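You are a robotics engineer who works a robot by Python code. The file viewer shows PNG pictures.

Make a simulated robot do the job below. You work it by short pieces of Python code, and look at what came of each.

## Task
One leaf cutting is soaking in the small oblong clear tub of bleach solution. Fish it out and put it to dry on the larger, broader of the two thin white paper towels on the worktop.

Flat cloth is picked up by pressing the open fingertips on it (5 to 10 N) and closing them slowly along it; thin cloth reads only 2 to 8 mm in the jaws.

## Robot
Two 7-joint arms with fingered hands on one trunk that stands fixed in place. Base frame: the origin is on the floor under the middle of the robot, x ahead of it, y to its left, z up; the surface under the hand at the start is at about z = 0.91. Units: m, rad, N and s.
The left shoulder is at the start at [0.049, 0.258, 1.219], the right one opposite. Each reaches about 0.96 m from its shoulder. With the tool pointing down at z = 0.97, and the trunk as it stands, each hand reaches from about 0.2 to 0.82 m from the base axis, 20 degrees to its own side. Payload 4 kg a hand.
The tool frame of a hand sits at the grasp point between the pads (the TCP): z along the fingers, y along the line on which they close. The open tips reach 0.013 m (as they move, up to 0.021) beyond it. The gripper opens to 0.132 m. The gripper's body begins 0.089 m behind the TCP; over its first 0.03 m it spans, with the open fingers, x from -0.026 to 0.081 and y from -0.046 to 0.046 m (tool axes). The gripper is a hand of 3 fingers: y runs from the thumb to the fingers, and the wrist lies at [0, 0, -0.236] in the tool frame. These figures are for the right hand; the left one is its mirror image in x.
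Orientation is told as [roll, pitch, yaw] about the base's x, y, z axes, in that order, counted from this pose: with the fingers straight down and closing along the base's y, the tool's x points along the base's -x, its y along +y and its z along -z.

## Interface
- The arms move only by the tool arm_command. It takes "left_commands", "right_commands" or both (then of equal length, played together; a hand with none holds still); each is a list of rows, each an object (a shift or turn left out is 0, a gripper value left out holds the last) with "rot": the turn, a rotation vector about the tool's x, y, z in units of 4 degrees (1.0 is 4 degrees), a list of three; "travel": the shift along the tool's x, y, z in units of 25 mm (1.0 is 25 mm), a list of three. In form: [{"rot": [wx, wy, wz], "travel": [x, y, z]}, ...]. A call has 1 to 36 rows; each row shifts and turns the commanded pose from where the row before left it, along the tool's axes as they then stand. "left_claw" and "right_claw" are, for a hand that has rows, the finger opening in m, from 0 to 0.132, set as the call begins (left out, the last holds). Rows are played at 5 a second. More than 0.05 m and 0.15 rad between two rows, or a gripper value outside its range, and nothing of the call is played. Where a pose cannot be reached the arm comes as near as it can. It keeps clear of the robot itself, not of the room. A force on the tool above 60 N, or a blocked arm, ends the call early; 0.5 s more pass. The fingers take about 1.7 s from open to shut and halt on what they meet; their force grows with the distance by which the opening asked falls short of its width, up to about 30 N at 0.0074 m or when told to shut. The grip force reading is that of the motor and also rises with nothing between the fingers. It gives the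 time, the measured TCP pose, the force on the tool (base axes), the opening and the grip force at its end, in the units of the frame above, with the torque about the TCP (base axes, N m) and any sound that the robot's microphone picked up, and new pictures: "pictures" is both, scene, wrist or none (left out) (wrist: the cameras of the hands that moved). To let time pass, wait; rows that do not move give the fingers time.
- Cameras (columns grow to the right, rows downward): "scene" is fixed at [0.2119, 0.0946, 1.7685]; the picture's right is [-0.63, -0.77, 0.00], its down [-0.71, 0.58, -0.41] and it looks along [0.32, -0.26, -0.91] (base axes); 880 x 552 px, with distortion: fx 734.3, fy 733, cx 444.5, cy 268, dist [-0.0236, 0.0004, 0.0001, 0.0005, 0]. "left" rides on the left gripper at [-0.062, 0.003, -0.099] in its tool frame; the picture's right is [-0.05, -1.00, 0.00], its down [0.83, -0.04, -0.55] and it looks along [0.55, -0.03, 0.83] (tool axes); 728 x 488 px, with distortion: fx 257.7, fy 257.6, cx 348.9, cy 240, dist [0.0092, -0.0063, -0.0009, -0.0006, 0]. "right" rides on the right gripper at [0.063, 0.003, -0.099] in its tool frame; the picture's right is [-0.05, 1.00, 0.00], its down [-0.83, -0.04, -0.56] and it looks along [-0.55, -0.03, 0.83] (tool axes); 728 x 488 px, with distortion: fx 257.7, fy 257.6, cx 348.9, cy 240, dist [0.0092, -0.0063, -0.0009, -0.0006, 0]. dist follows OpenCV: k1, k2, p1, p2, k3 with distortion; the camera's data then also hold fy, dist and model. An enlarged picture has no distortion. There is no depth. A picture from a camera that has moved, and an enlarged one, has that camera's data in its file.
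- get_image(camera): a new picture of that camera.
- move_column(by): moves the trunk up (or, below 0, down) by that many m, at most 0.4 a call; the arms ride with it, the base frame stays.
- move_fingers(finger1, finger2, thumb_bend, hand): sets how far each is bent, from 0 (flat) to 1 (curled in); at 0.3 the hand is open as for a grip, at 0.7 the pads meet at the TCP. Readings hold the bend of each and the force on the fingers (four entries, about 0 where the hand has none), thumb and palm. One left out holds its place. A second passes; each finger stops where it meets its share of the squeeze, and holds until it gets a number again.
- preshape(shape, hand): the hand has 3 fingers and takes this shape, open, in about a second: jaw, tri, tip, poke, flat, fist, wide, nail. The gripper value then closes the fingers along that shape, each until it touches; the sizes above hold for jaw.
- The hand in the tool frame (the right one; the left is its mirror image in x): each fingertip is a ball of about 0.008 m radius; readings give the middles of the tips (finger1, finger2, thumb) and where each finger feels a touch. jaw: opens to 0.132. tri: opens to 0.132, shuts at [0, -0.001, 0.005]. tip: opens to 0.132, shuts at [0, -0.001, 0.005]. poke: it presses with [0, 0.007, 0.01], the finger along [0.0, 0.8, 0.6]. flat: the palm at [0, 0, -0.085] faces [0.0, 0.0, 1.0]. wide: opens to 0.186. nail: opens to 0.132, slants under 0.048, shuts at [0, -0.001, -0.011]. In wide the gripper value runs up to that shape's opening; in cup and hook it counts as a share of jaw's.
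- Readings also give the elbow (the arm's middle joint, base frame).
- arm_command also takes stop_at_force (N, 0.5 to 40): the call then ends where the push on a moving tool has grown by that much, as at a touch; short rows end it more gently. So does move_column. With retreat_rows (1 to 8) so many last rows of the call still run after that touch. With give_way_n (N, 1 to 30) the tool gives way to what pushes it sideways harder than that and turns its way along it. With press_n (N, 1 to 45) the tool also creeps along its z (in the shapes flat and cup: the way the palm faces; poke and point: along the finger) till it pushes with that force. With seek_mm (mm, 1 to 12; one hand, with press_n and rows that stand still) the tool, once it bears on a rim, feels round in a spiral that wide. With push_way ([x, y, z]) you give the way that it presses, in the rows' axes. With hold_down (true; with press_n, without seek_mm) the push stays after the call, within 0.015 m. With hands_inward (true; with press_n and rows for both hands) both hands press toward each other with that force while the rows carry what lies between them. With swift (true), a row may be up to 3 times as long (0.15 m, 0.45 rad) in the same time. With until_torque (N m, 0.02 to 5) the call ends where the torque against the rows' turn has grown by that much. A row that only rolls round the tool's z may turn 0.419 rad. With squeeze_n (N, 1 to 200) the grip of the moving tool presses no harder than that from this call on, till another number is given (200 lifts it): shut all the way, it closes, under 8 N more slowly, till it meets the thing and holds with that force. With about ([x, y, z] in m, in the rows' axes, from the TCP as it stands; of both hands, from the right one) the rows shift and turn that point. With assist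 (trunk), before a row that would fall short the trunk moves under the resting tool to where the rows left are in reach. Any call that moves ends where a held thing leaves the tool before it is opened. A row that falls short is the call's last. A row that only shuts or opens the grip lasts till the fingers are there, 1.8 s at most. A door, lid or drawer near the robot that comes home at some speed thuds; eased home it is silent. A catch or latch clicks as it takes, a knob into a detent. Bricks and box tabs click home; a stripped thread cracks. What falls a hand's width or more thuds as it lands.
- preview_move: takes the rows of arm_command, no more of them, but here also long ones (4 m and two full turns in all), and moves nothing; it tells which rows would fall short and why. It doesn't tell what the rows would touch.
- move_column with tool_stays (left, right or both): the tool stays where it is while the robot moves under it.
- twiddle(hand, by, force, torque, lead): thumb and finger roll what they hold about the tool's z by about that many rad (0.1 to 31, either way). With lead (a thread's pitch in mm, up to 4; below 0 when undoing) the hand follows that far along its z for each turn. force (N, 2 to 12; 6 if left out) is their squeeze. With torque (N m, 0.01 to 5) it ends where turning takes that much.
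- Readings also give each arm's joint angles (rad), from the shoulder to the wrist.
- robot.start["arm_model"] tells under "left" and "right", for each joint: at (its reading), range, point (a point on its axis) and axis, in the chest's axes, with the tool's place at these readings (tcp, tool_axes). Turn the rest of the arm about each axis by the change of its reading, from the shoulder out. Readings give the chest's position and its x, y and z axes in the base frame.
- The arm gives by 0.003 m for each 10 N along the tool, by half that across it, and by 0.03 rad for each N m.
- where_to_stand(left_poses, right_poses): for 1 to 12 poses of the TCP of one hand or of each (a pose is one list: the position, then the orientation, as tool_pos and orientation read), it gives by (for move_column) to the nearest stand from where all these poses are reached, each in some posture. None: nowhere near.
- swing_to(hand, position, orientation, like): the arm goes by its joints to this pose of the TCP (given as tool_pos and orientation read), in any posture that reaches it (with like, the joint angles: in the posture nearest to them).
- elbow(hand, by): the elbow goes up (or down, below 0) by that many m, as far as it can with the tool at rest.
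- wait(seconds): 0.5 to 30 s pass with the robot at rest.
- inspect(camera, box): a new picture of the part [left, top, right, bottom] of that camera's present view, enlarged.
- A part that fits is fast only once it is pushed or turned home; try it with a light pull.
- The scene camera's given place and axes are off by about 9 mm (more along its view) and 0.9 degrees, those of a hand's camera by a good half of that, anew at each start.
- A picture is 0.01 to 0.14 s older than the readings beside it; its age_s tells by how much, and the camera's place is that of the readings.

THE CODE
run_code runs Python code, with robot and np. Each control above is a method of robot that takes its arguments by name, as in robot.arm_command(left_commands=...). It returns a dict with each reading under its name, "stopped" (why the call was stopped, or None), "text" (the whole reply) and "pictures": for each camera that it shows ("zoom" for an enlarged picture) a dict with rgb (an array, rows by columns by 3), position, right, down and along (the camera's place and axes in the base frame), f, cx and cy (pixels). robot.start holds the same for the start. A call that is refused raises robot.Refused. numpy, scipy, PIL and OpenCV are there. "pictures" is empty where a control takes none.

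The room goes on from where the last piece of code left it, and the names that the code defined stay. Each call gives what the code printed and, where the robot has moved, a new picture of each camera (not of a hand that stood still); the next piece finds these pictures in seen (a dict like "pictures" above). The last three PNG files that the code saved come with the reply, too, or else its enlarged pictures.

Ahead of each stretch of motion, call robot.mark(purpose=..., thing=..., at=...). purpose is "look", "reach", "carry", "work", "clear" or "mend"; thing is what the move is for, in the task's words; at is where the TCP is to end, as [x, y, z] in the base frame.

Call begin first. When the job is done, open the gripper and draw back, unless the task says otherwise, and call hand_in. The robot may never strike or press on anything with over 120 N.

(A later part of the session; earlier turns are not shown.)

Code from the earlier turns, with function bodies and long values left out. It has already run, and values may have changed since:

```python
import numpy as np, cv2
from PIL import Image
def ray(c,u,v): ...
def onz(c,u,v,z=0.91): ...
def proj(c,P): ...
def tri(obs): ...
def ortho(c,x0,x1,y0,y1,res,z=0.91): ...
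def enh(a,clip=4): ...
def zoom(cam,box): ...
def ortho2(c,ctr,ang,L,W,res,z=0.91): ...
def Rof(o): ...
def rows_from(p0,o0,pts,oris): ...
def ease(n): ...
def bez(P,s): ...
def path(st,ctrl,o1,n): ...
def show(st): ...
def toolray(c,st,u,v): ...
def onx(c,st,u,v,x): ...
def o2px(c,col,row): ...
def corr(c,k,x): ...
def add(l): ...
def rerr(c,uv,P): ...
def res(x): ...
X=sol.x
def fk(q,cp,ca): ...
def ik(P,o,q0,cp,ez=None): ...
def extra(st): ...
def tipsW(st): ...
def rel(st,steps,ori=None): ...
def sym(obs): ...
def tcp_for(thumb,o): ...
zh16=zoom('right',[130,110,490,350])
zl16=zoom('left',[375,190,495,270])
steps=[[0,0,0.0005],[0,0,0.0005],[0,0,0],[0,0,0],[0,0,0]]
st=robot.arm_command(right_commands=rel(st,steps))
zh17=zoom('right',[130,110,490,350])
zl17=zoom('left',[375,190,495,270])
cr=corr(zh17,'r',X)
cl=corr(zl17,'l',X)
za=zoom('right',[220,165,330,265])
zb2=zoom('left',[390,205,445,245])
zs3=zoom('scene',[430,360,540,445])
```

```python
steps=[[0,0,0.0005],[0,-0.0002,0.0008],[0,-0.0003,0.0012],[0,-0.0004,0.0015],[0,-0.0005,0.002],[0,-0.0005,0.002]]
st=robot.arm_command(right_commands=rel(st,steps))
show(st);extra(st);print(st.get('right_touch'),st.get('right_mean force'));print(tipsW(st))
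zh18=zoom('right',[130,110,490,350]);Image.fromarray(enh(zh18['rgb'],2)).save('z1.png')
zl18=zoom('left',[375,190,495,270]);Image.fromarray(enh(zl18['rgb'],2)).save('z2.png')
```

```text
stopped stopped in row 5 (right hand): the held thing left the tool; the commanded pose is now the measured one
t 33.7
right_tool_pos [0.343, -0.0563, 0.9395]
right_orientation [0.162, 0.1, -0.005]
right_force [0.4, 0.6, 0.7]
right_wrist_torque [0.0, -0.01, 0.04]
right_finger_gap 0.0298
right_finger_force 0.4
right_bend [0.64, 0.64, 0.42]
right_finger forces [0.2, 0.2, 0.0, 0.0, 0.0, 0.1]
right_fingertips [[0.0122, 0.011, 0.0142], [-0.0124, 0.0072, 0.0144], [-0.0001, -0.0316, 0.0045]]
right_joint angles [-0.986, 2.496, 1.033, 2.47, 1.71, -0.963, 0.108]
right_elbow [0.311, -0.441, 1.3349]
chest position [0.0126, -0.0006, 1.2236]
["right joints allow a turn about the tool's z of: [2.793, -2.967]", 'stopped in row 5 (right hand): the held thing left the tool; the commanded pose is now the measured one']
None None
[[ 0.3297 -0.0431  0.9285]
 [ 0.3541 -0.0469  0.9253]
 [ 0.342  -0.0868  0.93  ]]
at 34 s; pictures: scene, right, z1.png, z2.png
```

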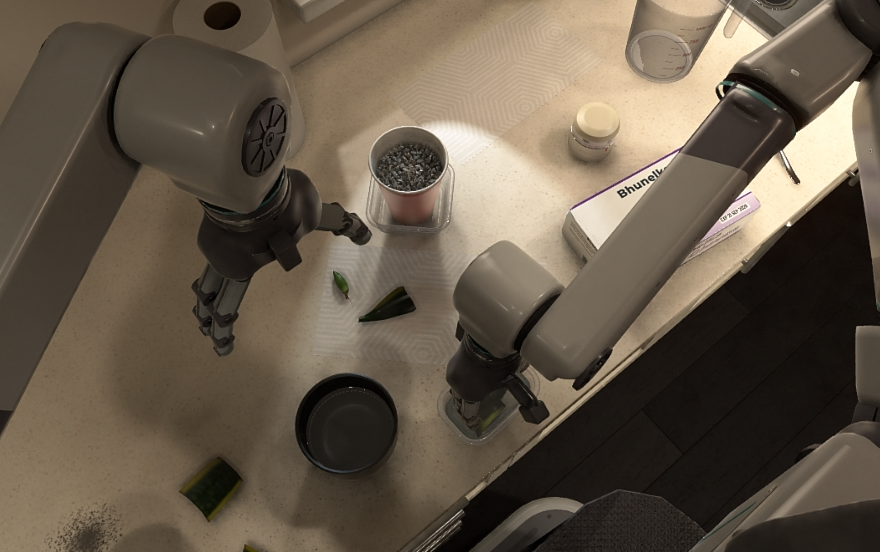

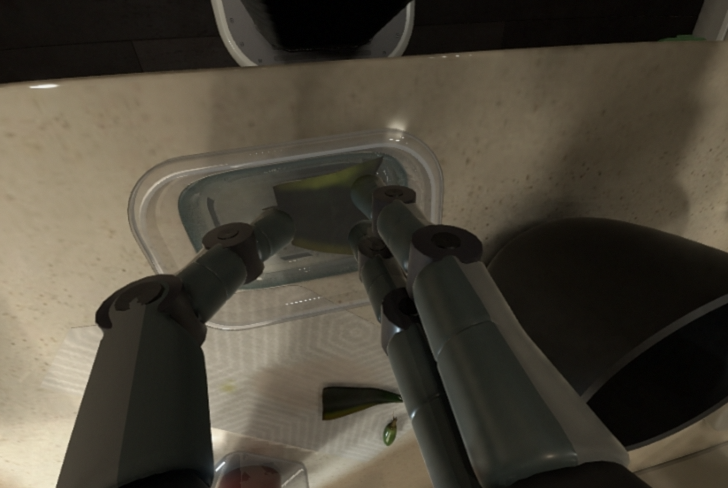

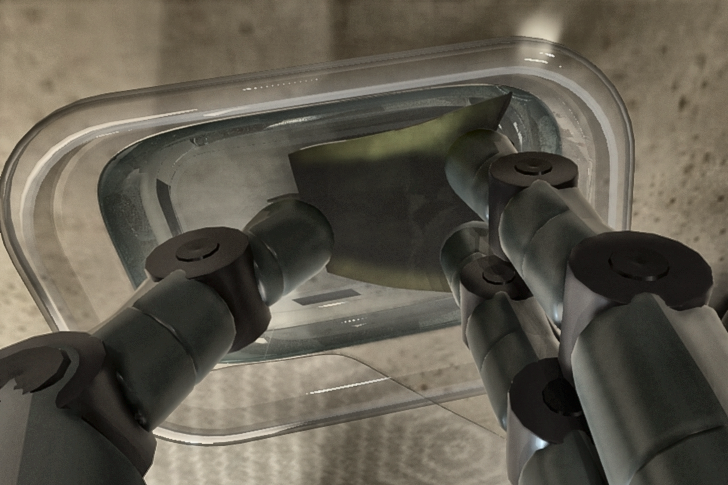

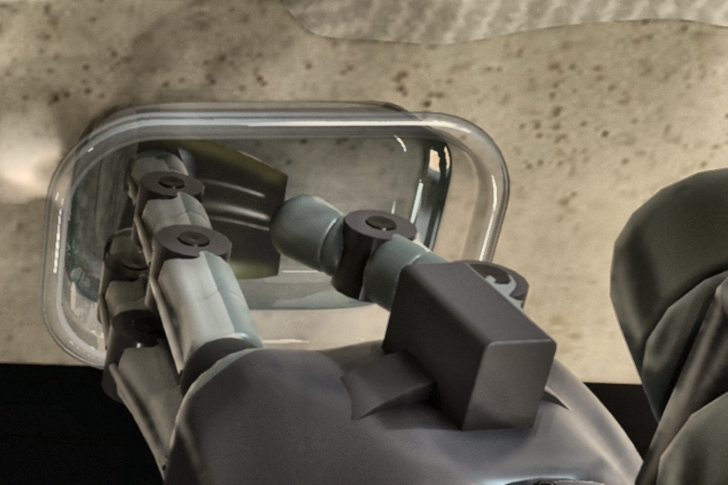

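```python
robot.mark(purpose='mend',thing='leaf cutting in the tub of bleach solution',at=[0.343,-0.057,0.937])
st=robot.move_fingers(thumb_bend=0.46,hand='right')
show(st);extra(st);print(st.get('right_touch'),st.get('right_mean force'));print(tipsW(st))
zh19=zoom('right',[130,110,490,350]);Image.fromarray(enh(zh19['rgb'],2)).save('z1.png')
zl19=zoom('left',[375,190,495,270]);Image.fromarray(enh(zl19['rgb'],2)).save('z2.png')
zs19=zoom('scene',[430,360,540,445]);Image.fromarray(enh(zs19['rgb'],3)).save('z3.png')
```

```text
stopped None
t 35.3
right_tool_pos [0.3432, -0.056, 0.9394]
right_orientation [0.162, 0.1, -0.005]
right_force [-0.4, -0.7, 0.3]
right_wrist_torque [-0.01, 0.02, -0.01]
right_finger_gap 0.0406
right_finger_force 0.5
right_bend [0.64, 0.64, 0.46]
right_finger forces [0.1, 0.3, 0.1, 0.1, 0.0, 0.1]
right_fingertips [[0.0122, 0.011, 0.0142], [-0.0124, 0.0072, 0.0144], [-0.0005, -0.0431, 0.0033]]
right_joint angles [-0.986, 2.496, 1.033, 2.47, 1.71, -0.962, 0.11]
right_elbow [0.311, -0.441, 1.3349]
chest position [0.0126, -0.0006, 1.2236]
[]
[None, [-0.0156, 0.0107, 0.0218], None] [0.05, -0.01, 0.54]
[[ 0.3299 -0.0428  0.9284]
 [ 0.3543 -0.0466  0.9252]
 [ 0.3425 -0.098   0.9292]]
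at 35 s; pictures: scene, right, z1.png, z2.png, z3.png
```

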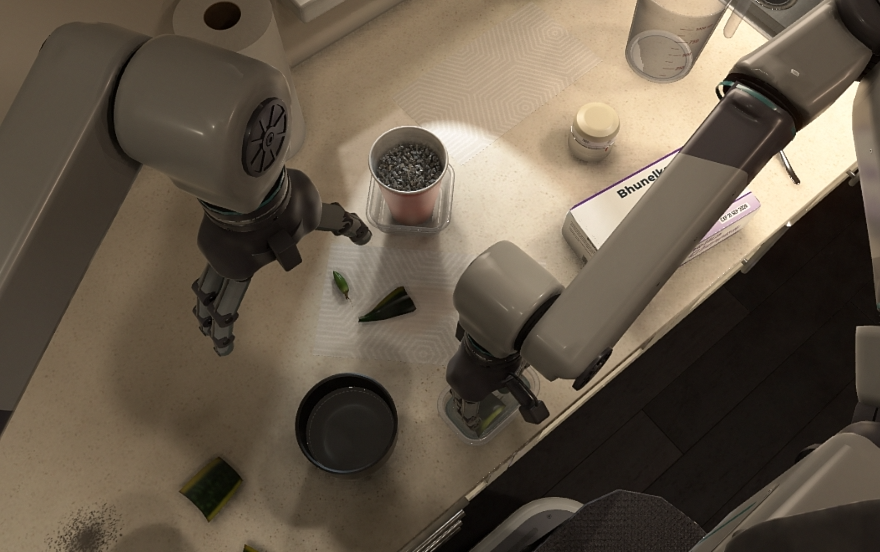

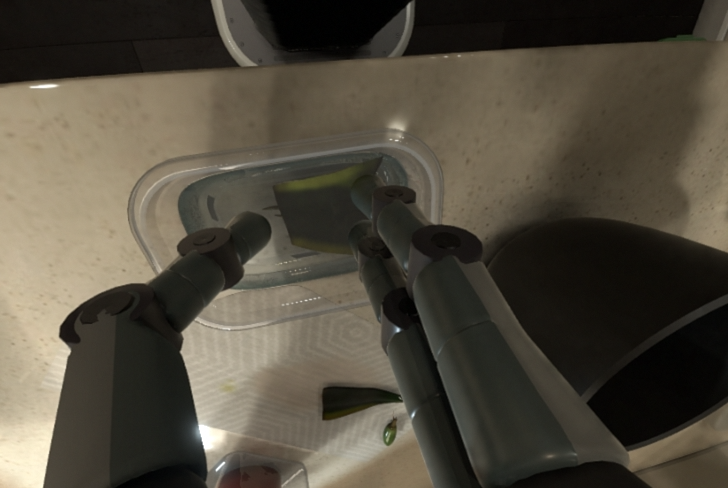

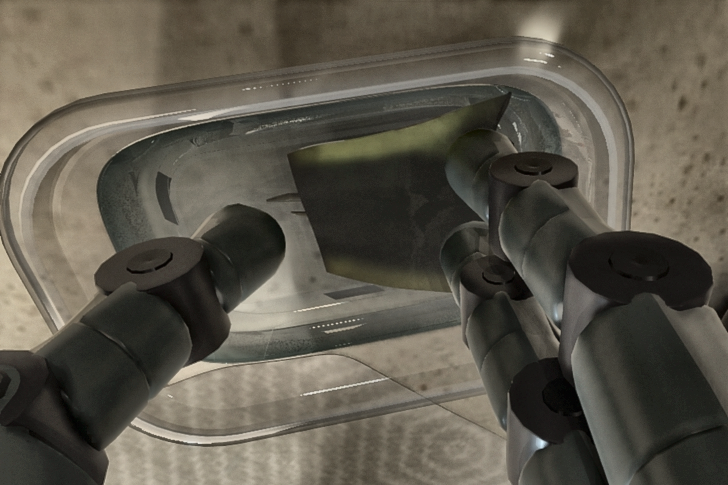

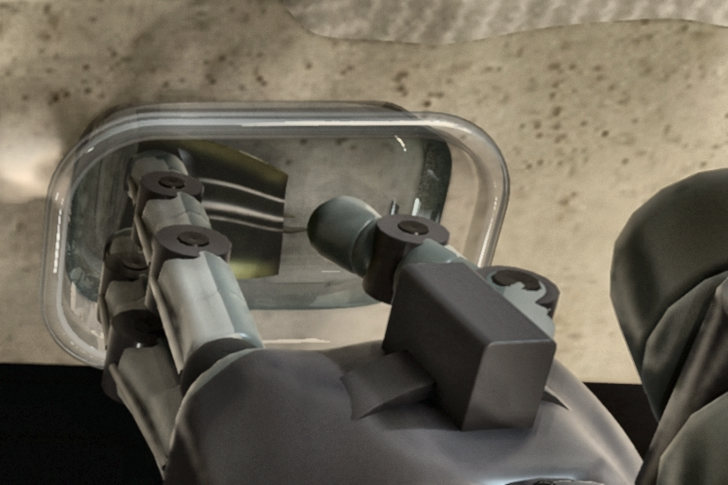

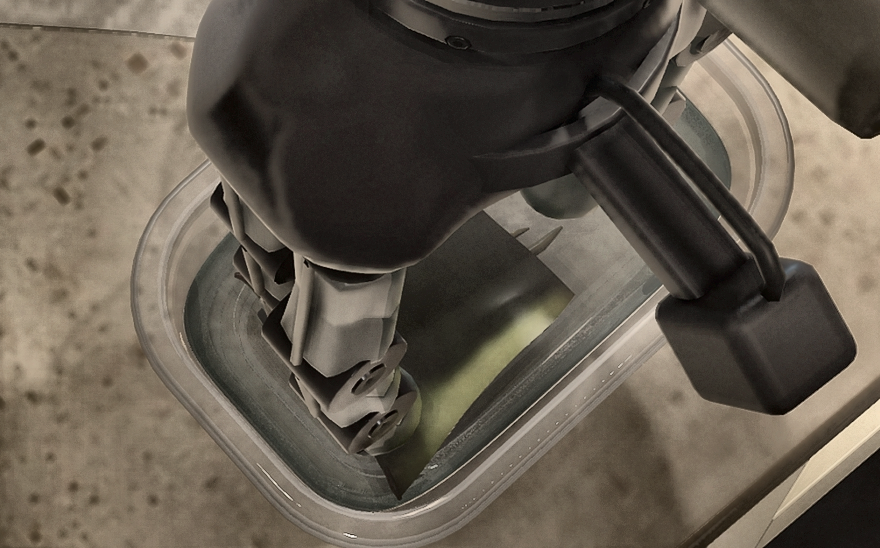

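```python
cr=corr(zh19,'r',X);cl=corr(zl19,'l',X);csn=corr(zs19,'s',X)
print('far narrow',tri([(cr,326,272),(cl,288,175)]))
print('near narrow',tri([(cr,287,153),(cl,279,274)]),tri([(cr,287,153),(csn,575,292)]))
print('root',tri([(cr,266,200),(cl,308,229)]))
print('near wide',tri([(cr,511,91),(csn,400,499)]), onz(cr,511,91,0.925))
print('far wide',onz(cl,142,141,0.921))
print('edge',onz(csn,376,456,0.921),onz(cl,122,215,0.918))
print('tips seen',onz(cr,480,163,0.9284),onz(cr,473,253,0.9252),onz(cr,249,240,0.9292))
Image.fromarray(enh(np.hstack([ortho(c,0.29,0.40,-0.14,0.0,0.0002,0.921) for c in (cr,csn)]),2)).save('z1.png')
```

```text
far narrow (array([ 0.3547, -0.081 ,  0.9242]), [0.0001, 0.0001])
near narrow (array([ 0.3242, -0.0843,  0.9254]), [0.0003, 0.0003]) (array([ 0.3225, -0.0829,  0.9315]), [0.0001, 0.0001])
root (array([ 0.3359, -0.0917,  0.9201]), [0.0001, 0.0001])
near wide (array([ 0.3149, -0.035 ,  0.9284]), [0.0005, 0.0005]) [ 0.316  -0.0342  0.925 ]
far wide [ 0.3615 -0.0414  0.921 ]
edge [ 0.3239 -0.0377  0.921 ] [ 0.3368 -0.0402  0.918 ]
tips seen [ 0.3303 -0.0424  0.9284] [ 0.3543 -0.0443  0.9252] [ 0.3416 -0.0955  0.9292]
at 35 s; pictures: z1.png
```

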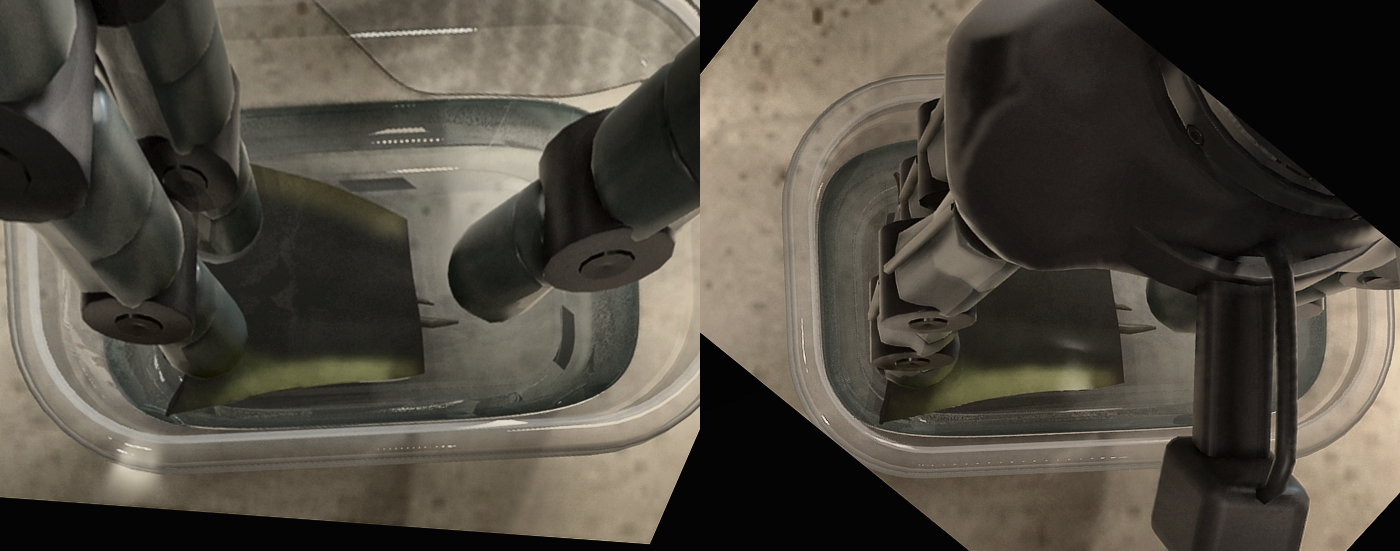

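```python
robot.mark(purpose='reach',thing='leaf cutting in the tub of bleach solution',at=[0.343,-0.056,0.936])
def about_tip(st,k,o1,shift,n):
    tp=np.array(st['right_fingertips']);t0=tipsW(st)[k];o0=np.array(st['right_orientation'])
    oris=[o0+(np.array(o1)-o0)*(i+1)/n for i in range(n)]
    pts=[t0+np.array(shift)*(i+1)/n-Rof(oris[i])@tp[k] for i in range(n)]
    return rows_from(st['right_tool_pos'],o0,pts,oris)
rows=about_tip(st,1,[0.19,0.10,-0.005],[0,0.0005,-0.0028],6)
st=robot.arm_command(right_commands=rows,stop_at_force=3)
show(st);extra(st);print(st.get('right_touch'),st.get('right_mean force'));print(tipsW(st))
zh20=zoom('right',[130,110,490,350]);Image.fromarray(enh(zh20['rgb'],2)).save('z1.png')
zl20=zoom('left',[375,190,495,270]);Image.fromarray(enh(zl20['rgb'],2)).save('z2.png')
```

```text
stopped None
t 36.8
right_tool_pos [0.3412, -0.0567, 0.9381]
right_orientation [0.19, 0.103, -0.001]
right_force [0.3, 0.1, 3.1]
right_wrist_torque [0.07, 0.03, 0.03]
right_finger_gap 0.0456
right_finger_force 1.1
right_bend [0.64, 0.64, 0.46]
right_finger forces [0.7, 2.2, 0.0, 0.0, 0.0, 0.0]
right_fingertips [[0.0113, 0.0103, 0.0139], [-0.0124, 0.0072, 0.0144], [0.0005, -0.0478, 0.0034]]
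right_joint angles [-0.995, 2.477, 1.023, 2.473, 1.698, -0.939, 0.094]
right_elbow [0.3108, -0.4445, 1.3319]
chest position [0.0124, -0.0005, 1.2237]
["right joints allow a turn about the tool's z of: [2.793, -2.967]"]
[[0.0145, 0.0083, 0.0201], [-0.0124, 0.0066, 0.02], None] None
[[ 0.3288 -0.0439  0.9276]
 [ 0.3522 -0.0469  0.9241]
 [ 0.3394 -0.103   0.9259]]
at 37 s; pictures: scene, right, z1.png, z2.png
```

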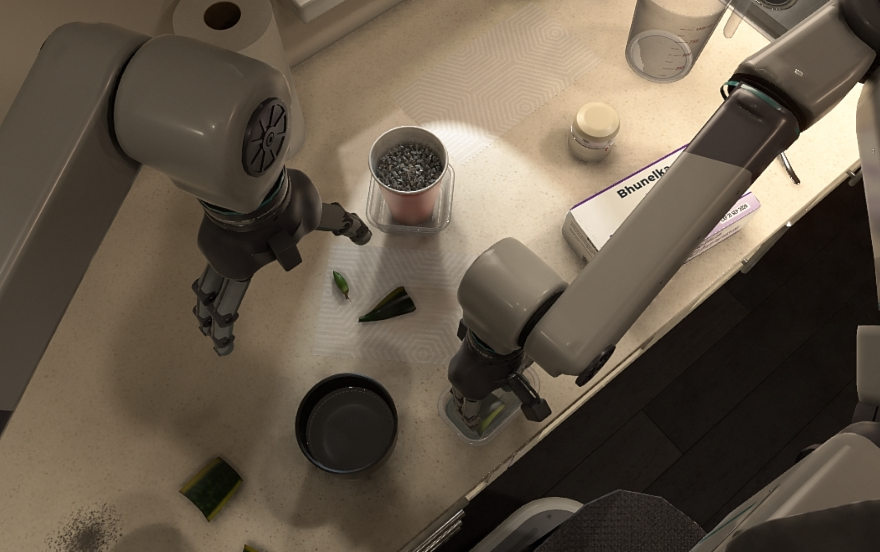

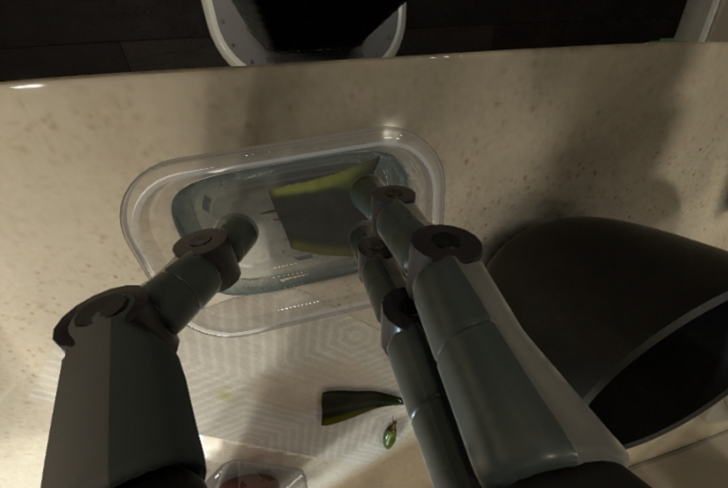

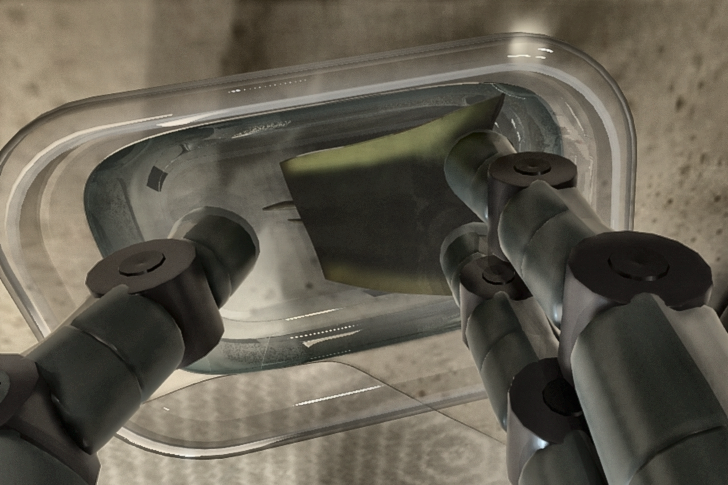

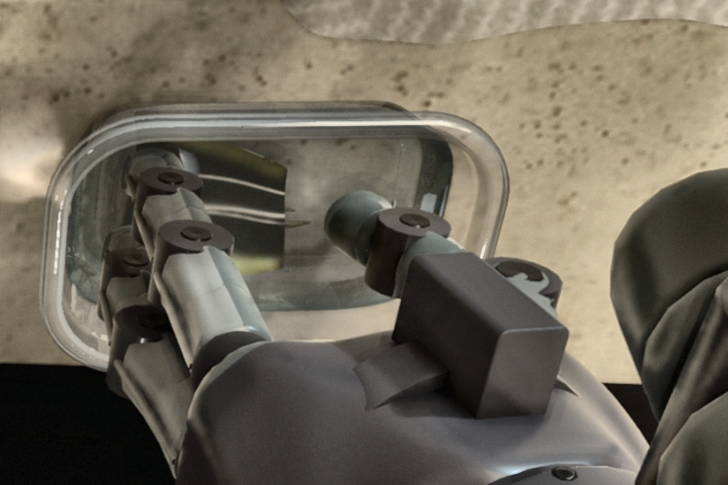

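```python
steps=[[0,0,0.002],[0,0.0003,0.003],[0.0003,0.0022,0.0015],[0.0004,0.0024,0],[0,0.0006,-0.001]]
st=robot.arm_command(right_commands=rel(st,steps))
print(st['stopped'],st['right_force']);print(tipsW(st))
zh21=zoom('right',[130,110,490,350]);Image.fromarray(enh(zh21['rgb'],2)).save('z1.png')
zl21=zoom('left',[375,190,495,270]);Image.fromarray(enh(zl21['rgb'],2)).save('z2.png')
zs21=zoom('scene',[430,360,540,445]);Image.fromarray(enh(zs21['rgb'],3)).save('z3.png')
```

```text
stopped in row 3 (right hand): the held thing left the tool; the commanded pose is now the measured one [0.3, -0.3, 0.4]
[[ 0.3294 -0.0437  0.9294]
 [ 0.3529 -0.0466  0.9259]
 [ 0.3401 -0.1027  0.9277]]
at 39 s; pictures: scene, z1.png, z2.png, z3.png
```

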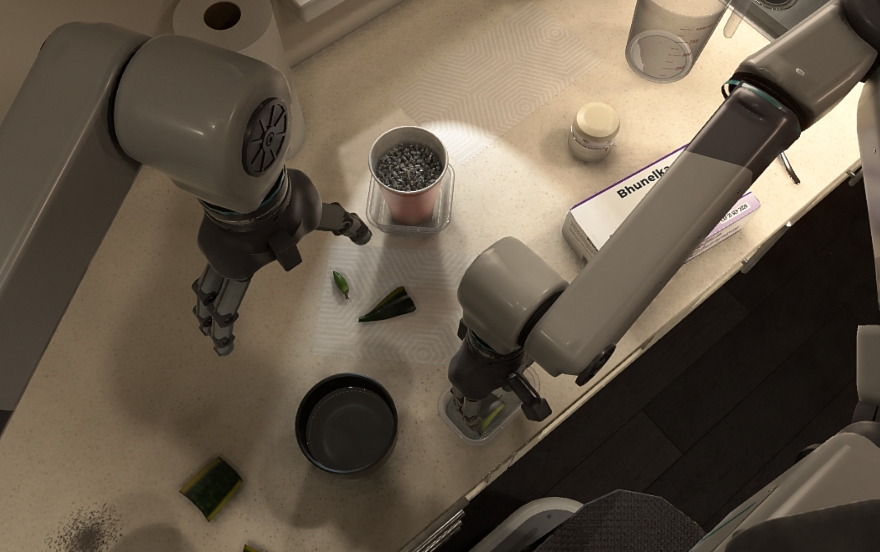

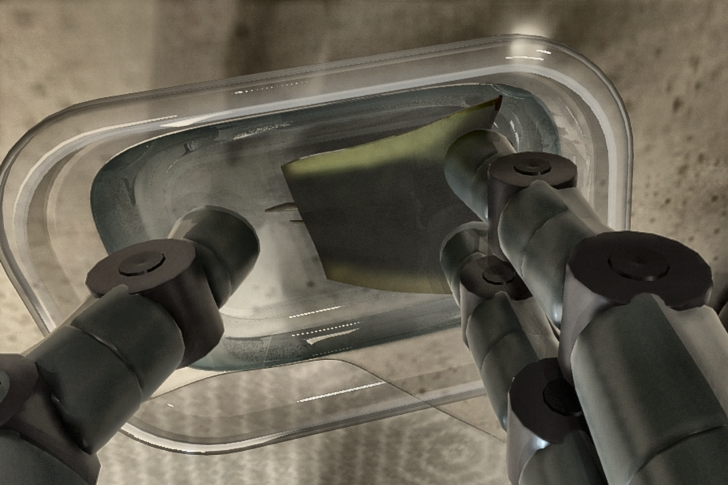

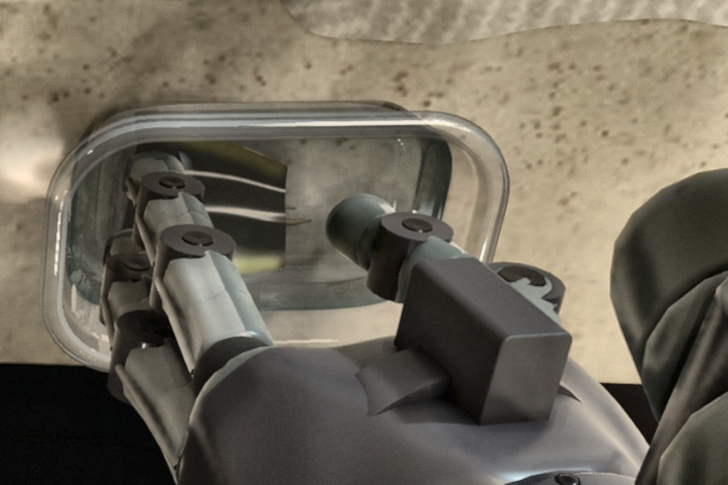

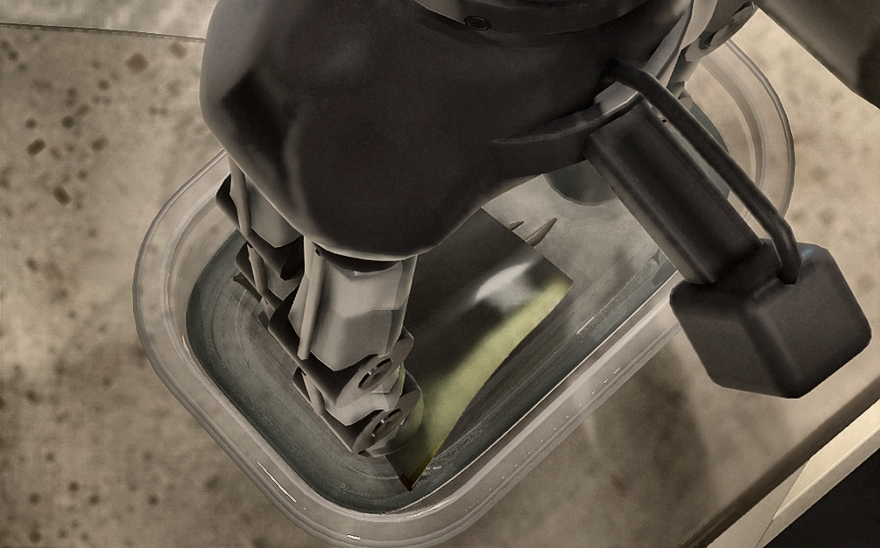

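```python
steps=[[0,0,0.002],[0.0003,0.0008,0.002],[0.0005,0.0025,0],[0.0003,0.002,-0.001]]
st=robot.arm_command(right_commands=rel(st,steps))
print(st['stopped'],st['right_force'],st['right_finger forces'],st['right_tool_pos']);print(tipsW(st))
zh22=zoom('right',[130,110,490,350]);Image.fromarray(enh(zh22['rgb'],2)).save('z1.png')
zl22=zoom('left',[375,190,495,270]);Image.fromarray(enh(zl22['rgb'],2)).save('z2.png')
zs22=zoom('scene',[430,360,540,445]);Image.fromarray(enh(zs22['rgb'],3)).save('z3.png')
```

```text
None [-0.5, -1.0, -0.7] [0.0, 0.0, 0.0, 0.1, 0.0, 0.1] [0.344, -0.0501, 0.9438]
[[ 0.3315 -0.0374  0.9333]
 [ 0.355  -0.0403  0.9298]
 [ 0.3422 -0.0964  0.9316]]
at 40 s; pictures: scene, right, z1.png, z2.png, z3.png
```

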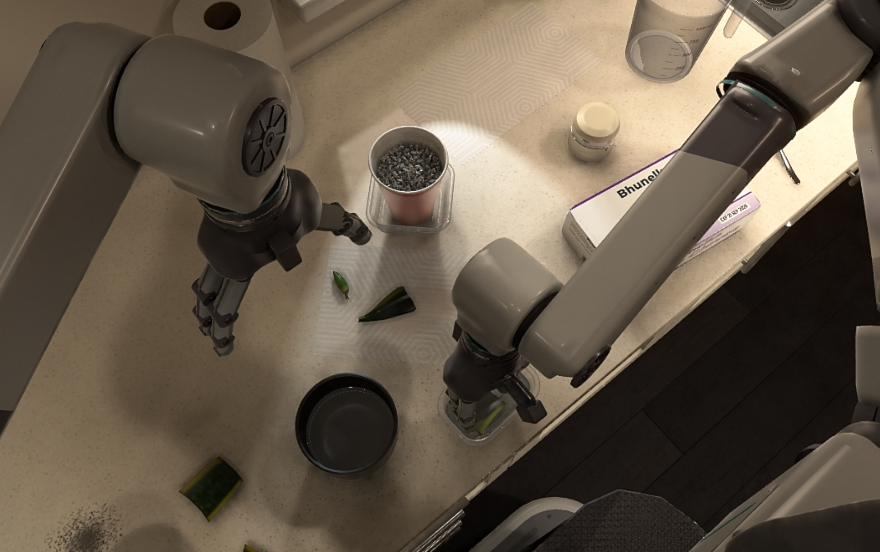

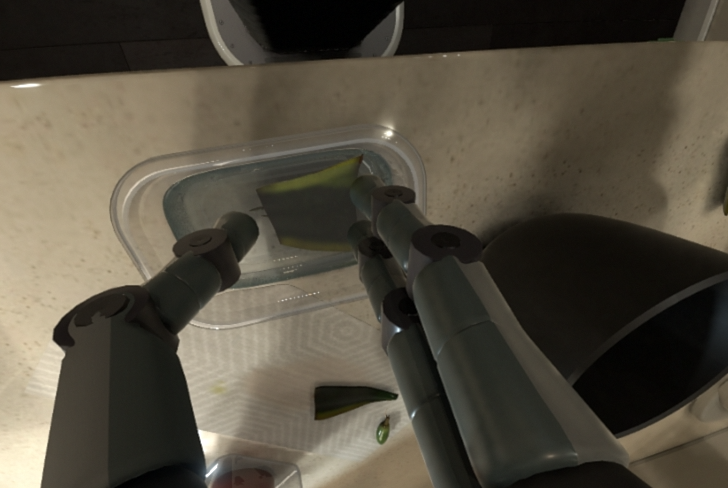

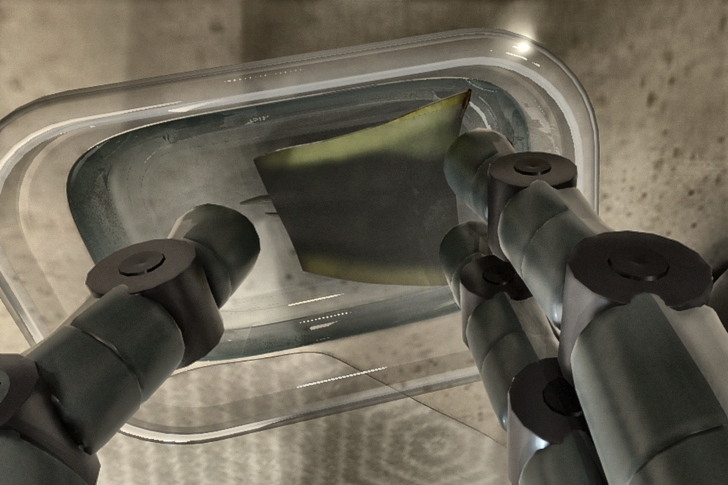

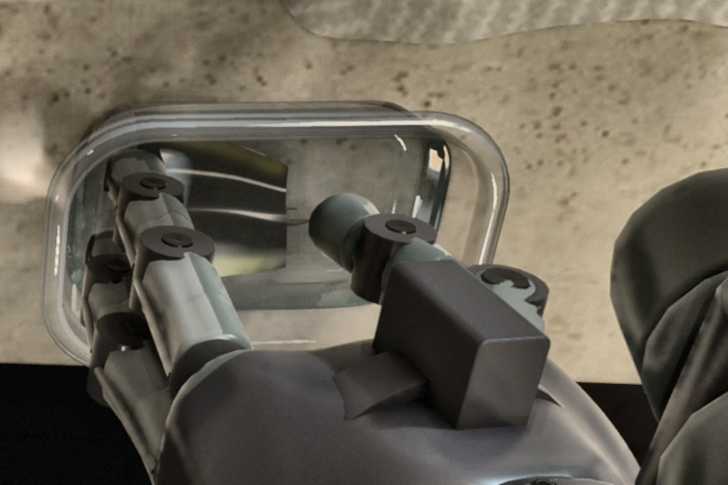

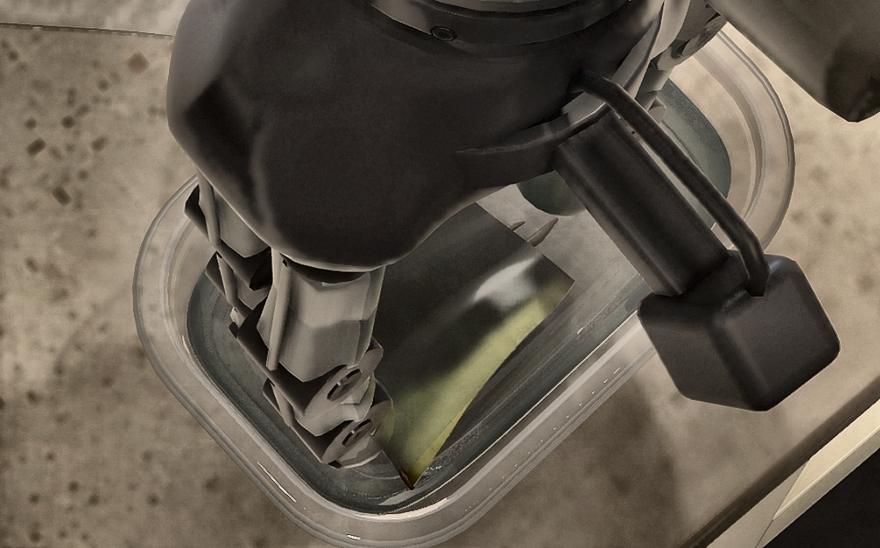

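```python
cr=corr(zh22,'r',X);cl=corr(zl22,'l',X);csn=corr(zs22,'s',X)
print('near wide',tri([(cr,471,89),(csn,412,489)]))
print('edge',onz(cr,459,212,0.9195),onz(cr,462,130,0.924))
print('narrow',tri([(cr,303,269),(cl,286,162)]),tri([(cr,253,159),(cl,284,267)]))
print('tips seen',onz(cr,480,163,0.9333),onz(cr,473,253,0.9298),onz(cr,222,240,0.9316))
im=enh(zh22['rgb'],2).copy()
for t,zc_ in zip(tipsW(st)[:2],(0.9225,0.920)):
    P=np.array([t[0],t[1],zc_]);uv=proj(cr,P);cv2.circle(im,tuple(int(round(a)) for a in uv),3,(255,0,0),-1)
    uv=proj(cr,t);cv2.circle(im,tuple(int(round(a)) for a in uv),int(0.008*cr['f']/((t-cr['position'])@cr['along'])),(0,255,255),1)
Image.fromarray(cv2.resize(im[60:320,340:600],None,fx=3,fy=3,interpolation=cv2.INTER_CUBIC)).save('z1.png')
```

```text
near wide (array([ 0.3148, -0.0375,  0.9308]), [0.0007, 0.0007])
edge [ 0.3476 -0.0395  0.9195] [ 0.3255 -0.0386  0.924 ]
narrow (array([ 0.3568, -0.0809,  0.9207]), [0.0, 0.0]) (array([ 0.3263, -0.0856,  0.925 ]), [0.0, 0.0])
tips seen [ 0.3309 -0.0368  0.9333] [ 0.3546 -0.0386  0.9298] [ 0.3415 -0.0948  0.9316]
at 40 s; pictures: z1.png
```

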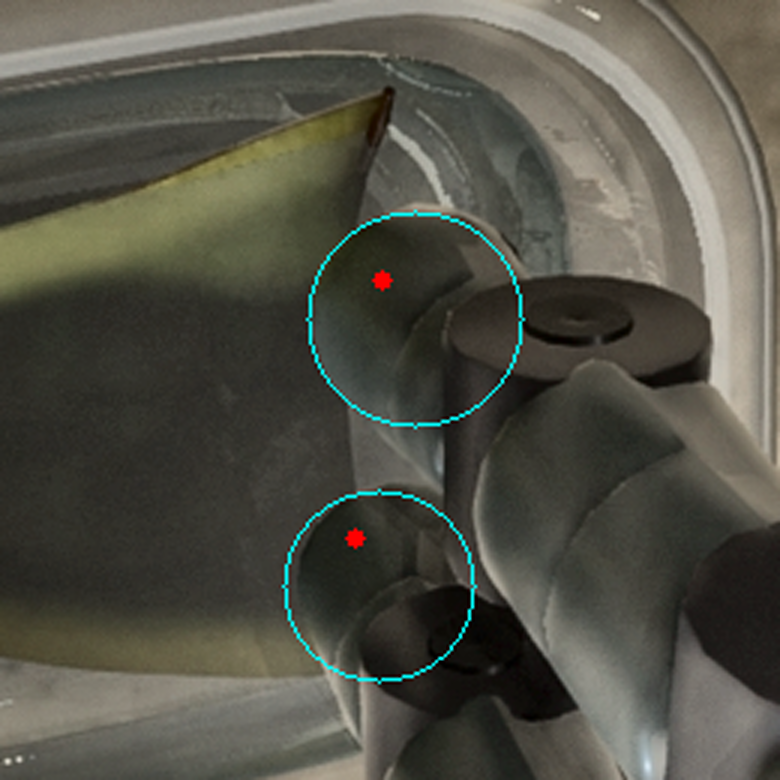

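```python
steps=[[0,-0.0015,-0.0008],[0,-0.001,-0.0012],[0,0,-0.0012]]+[[0,0,-0.0008]]*5
st=robot.arm_command(right_commands=rel(st,steps),stop_at_force=3)
show(st);extra(st);print(st.get('right_touch'),st.get('right_mean force'));print(tipsW(st))
zh23=zoom('right',[130,110,490,350]);Image.fromarray(enh(zh23['rgb'],2)).save('z1.png')
zl23=zoom('left',[375,190,495,270]);Image.fromarray(enh(zl23['rgb'],2)).save('z2.png')
zs23=zoom('scene',[430,360,540,445]);Image.fromarray(enh(zs23['rgb'],3)).save('z3.png')
```

```text
stopped stopped in row 8 (right hand): the force on the tool changed by as much as was asked; the commanded pose now lies on the row's line, as far along as the tool got
t 42.0
right_tool_pos [0.3422, -0.0528, 0.9382]
right_orientation [0.19, 0.105, -0.001]
right_force [-0.2, 0.5, 2.1]
right_wrist_torque [0.02, 0.0, 0.0]
right_finger_gap 0.0452
right_finger_force 0.4
right_bend [0.64, 0.64, 0.46]
right_finger forces [0.4, 1.5, 0.0, 0.0, 0.1, 0.0]
right_fingertips [[0.0113, 0.0103, 0.0139], [-0.0124, 0.0072, 0.0144], [0.0005, -0.0478, 0.0034]]
right_joint angles [-0.993, 2.492, 1.026, 2.464, 1.705, -0.935, 0.098]
right_elbow [0.3117, -0.4411, 1.331]
chest position [0.0125, -0.0006, 1.2236]
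["right joints allow a turn about the tool's z of: [2.793, -2.967]", "stopped in row 8 (right hand): the force on the tool changed by as much as was asked; the commanded pose now lies on the row's line, as far along as the tool got"]
[[0.014, 0.0079, 0.021], [-0.0132, 0.007, 0.0214], None] None
[[ 0.3297 -0.04    0.9277]
 [ 0.3532 -0.043   0.9242]
 [ 0.3404 -0.0991  0.926 ]]
at 42 s; pictures: scene, right, z1.png, z2.png, z3.png
```

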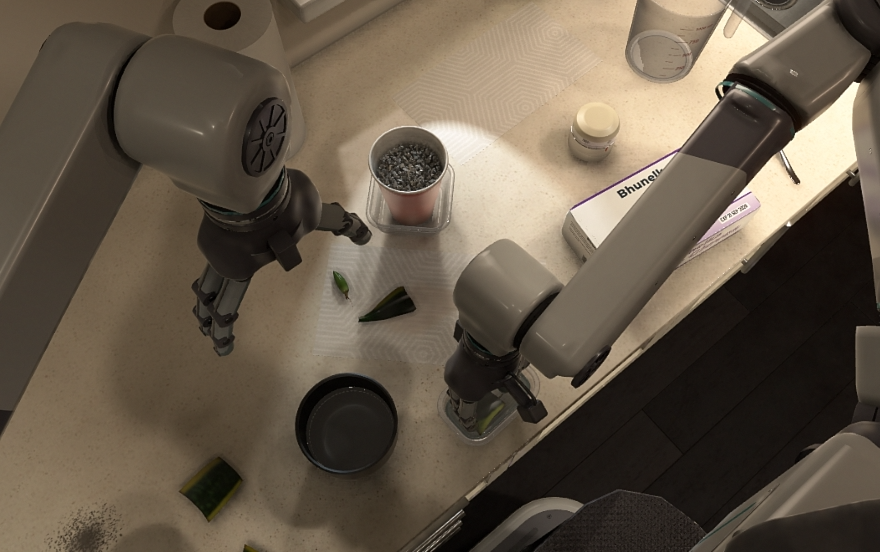

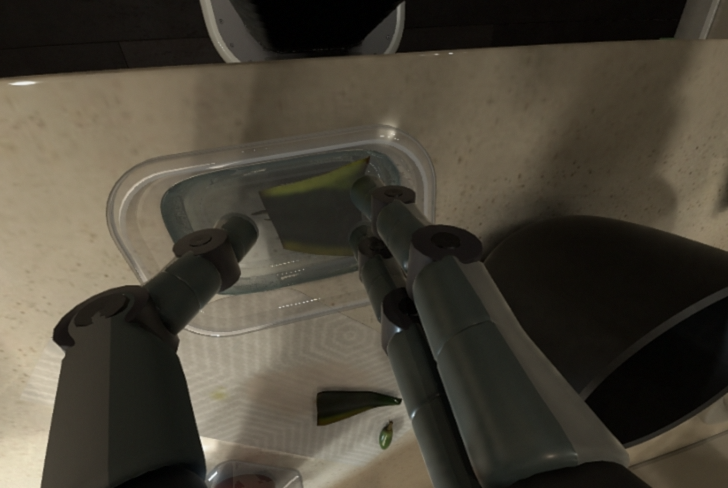

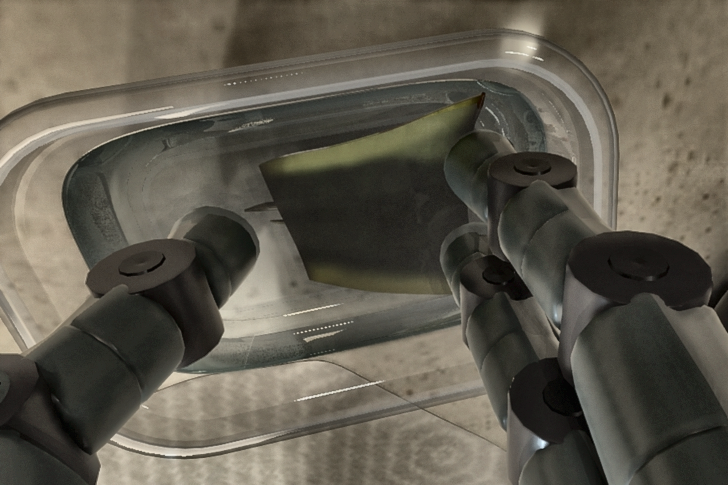

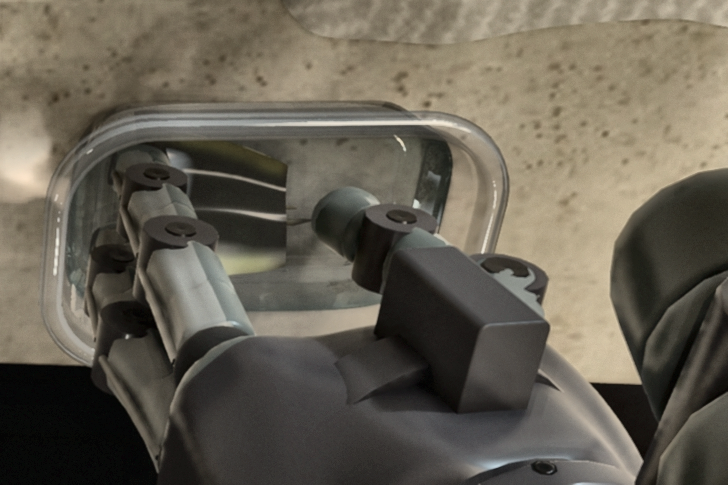

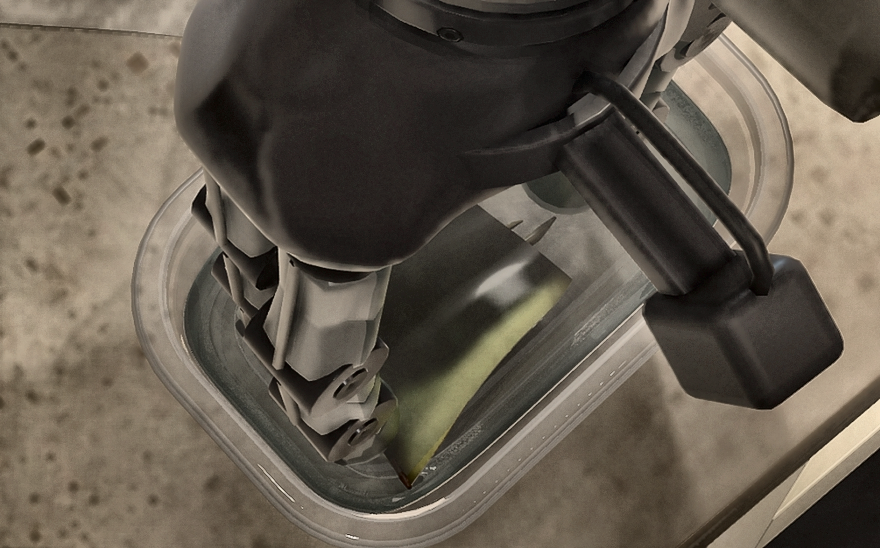

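```python
robot.mark(purpose='work',thing='leaf cutting in the tub of bleach solution',at=[0.342,-0.050,0.938])
steps=[[0,0.0005,0]]*5
st=robot.arm_command(right_commands=rel(st,steps))
show(st);extra(st);print(st.get('right_touch'),st.get('right_mean force'));print(tipsW(st))
zh24=zoom('right',[130,110,490,350]);Image.fromarray(enh(zh24['rgb'],2)).save('z1.png')
zl24=zoom('left',[375,190,495,270]);Image.fromarray(enh(zl24['rgb'],2)).save('z2.png')
```

```text
stopped stopped in row 4 (right hand): the held thing left the tool; the commanded pose is now the measured one
t 43.2
right_tool_pos [0.3418, -0.0531, 0.9386]
right_orientation [0.188, 0.105, -0.001]
right_force [-0.7, 0.5, 1.1]
right_wrist_torque [0.02, -0.01, 0.01]
right_finger_gap 0.0456
right_finger_force 0.6
right_bend [0.64, 0.64, 0.46]
right_finger forces [0.2, 0.7, 0.0, 0.0, 0.1, 0.0]
right_fingertips [[0.0113, 0.0103, 0.0139], [-0.0124, 0.0072, 0.0144], [0.0005, -0.0478, 0.0034]]
right_joint angles [-0.991, 2.491, 1.026, 2.466, 1.707, -0.935, 0.098]
right_elbow [0.3107, -0.4426, 1.3331]
chest position [0.0126, -0.0006, 1.2236]
["right joints allow a turn about the tool's z of: [2.793, -2.967]", 'stopped in row 4 (right hand): the held thing left the tool; the commanded pose is now the measured one']
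[None, [-0.0137, 0.0071, 0.0213], None] None
[[ 0.3293 -0.0404  0.9281]
 [ 0.3528 -0.0433  0.9246]
 [ 0.34   -0.0994  0.9264]]
at 43 s; pictures: scene, z1.png, z2.png
```

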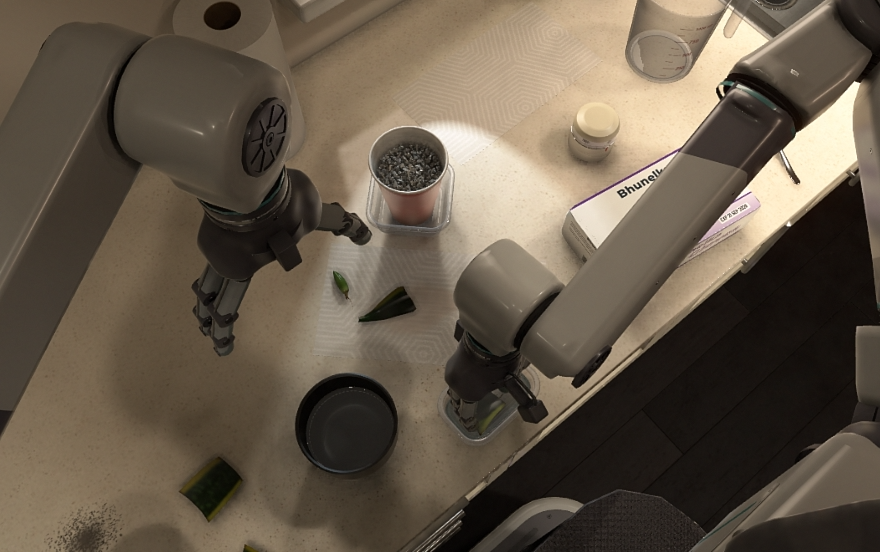

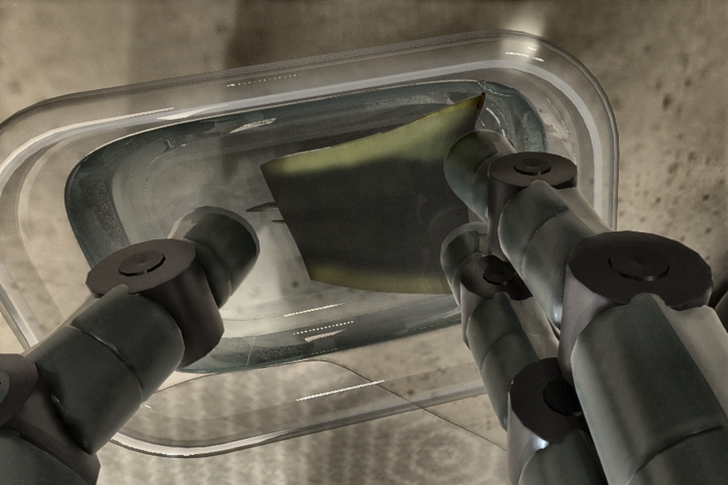

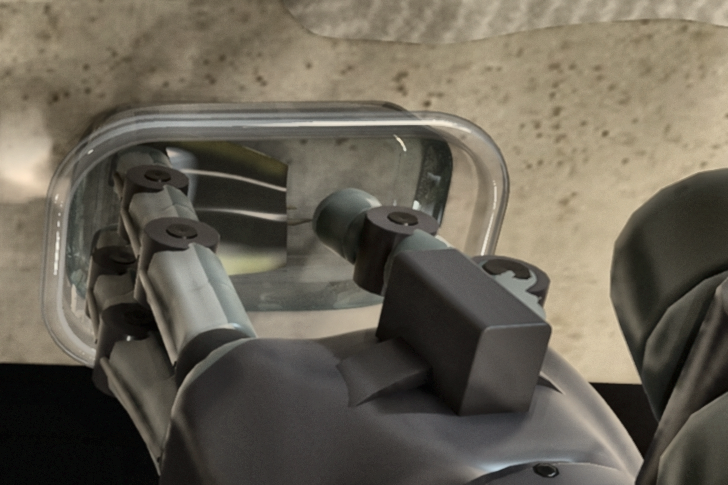

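```python
def down_way(st): return (Rof(st['right_orientation']).T@np.array([0,0,-1.])).tolist()
steps=[[0,0,0]]+[[0,0.0008,0]]*5
st=robot.arm_command(right_commands=rel(st,steps),press_n=2.5,push_way=down_way(st))
show(st);extra(st);print(st.get('right_touch'),st.get('right_mean force'));print(tipsW(st))
zh24=zoom('right',[130,110,490,350]);Image.fromarray(enh(zh24['rgb'],2)).save('z1.png')
zl24=zoom('left',[375,190,495,270]);Image.fromarray(enh(zl24['rgb'],2)).save('z2.png')
```

```text
stopped None
t 44.6
right_tool_pos [0.3431, -0.0495, 0.9375]
right_orientation [0.188, 0.105, -0.001]
right_force [-0.2, -1.1, 2.2]
right_wrist_torque [-0.01, -0.01, 0.02]
right_finger_gap 0.0456
right_finger_force 1.4
right_bend [0.64, 0.65, 0.46]
right_finger forces [0.5, 1.8, 0.0, 0.0, 0.1, 0.1]
right_fingertips [[0.0113, 0.0103, 0.0139], [-0.0118, 0.0069, 0.0145], [0.0005, -0.0478, 0.0034]]
right_joint angles [-0.995, 2.505, 1.03, 2.459, 1.707, -0.932, 0.105]
right_elbow [0.316, -0.438, 1.3334]
chest position [0.0124, -0.0006, 1.2237]
["right joints allow a turn about the tool's z of: [2.793, -2.967]"]
[[0.0136, 0.0079, 0.0199], [-0.0133, 0.0047, 0.0199], None] None
[[ 0.3306 -0.0368  0.927 ]
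 [ 0.3535 -0.04    0.9234]
 [ 0.3413 -0.0958  0.9253]]
at 45 s; pictures: scene, right, z1.png, z2.png
```

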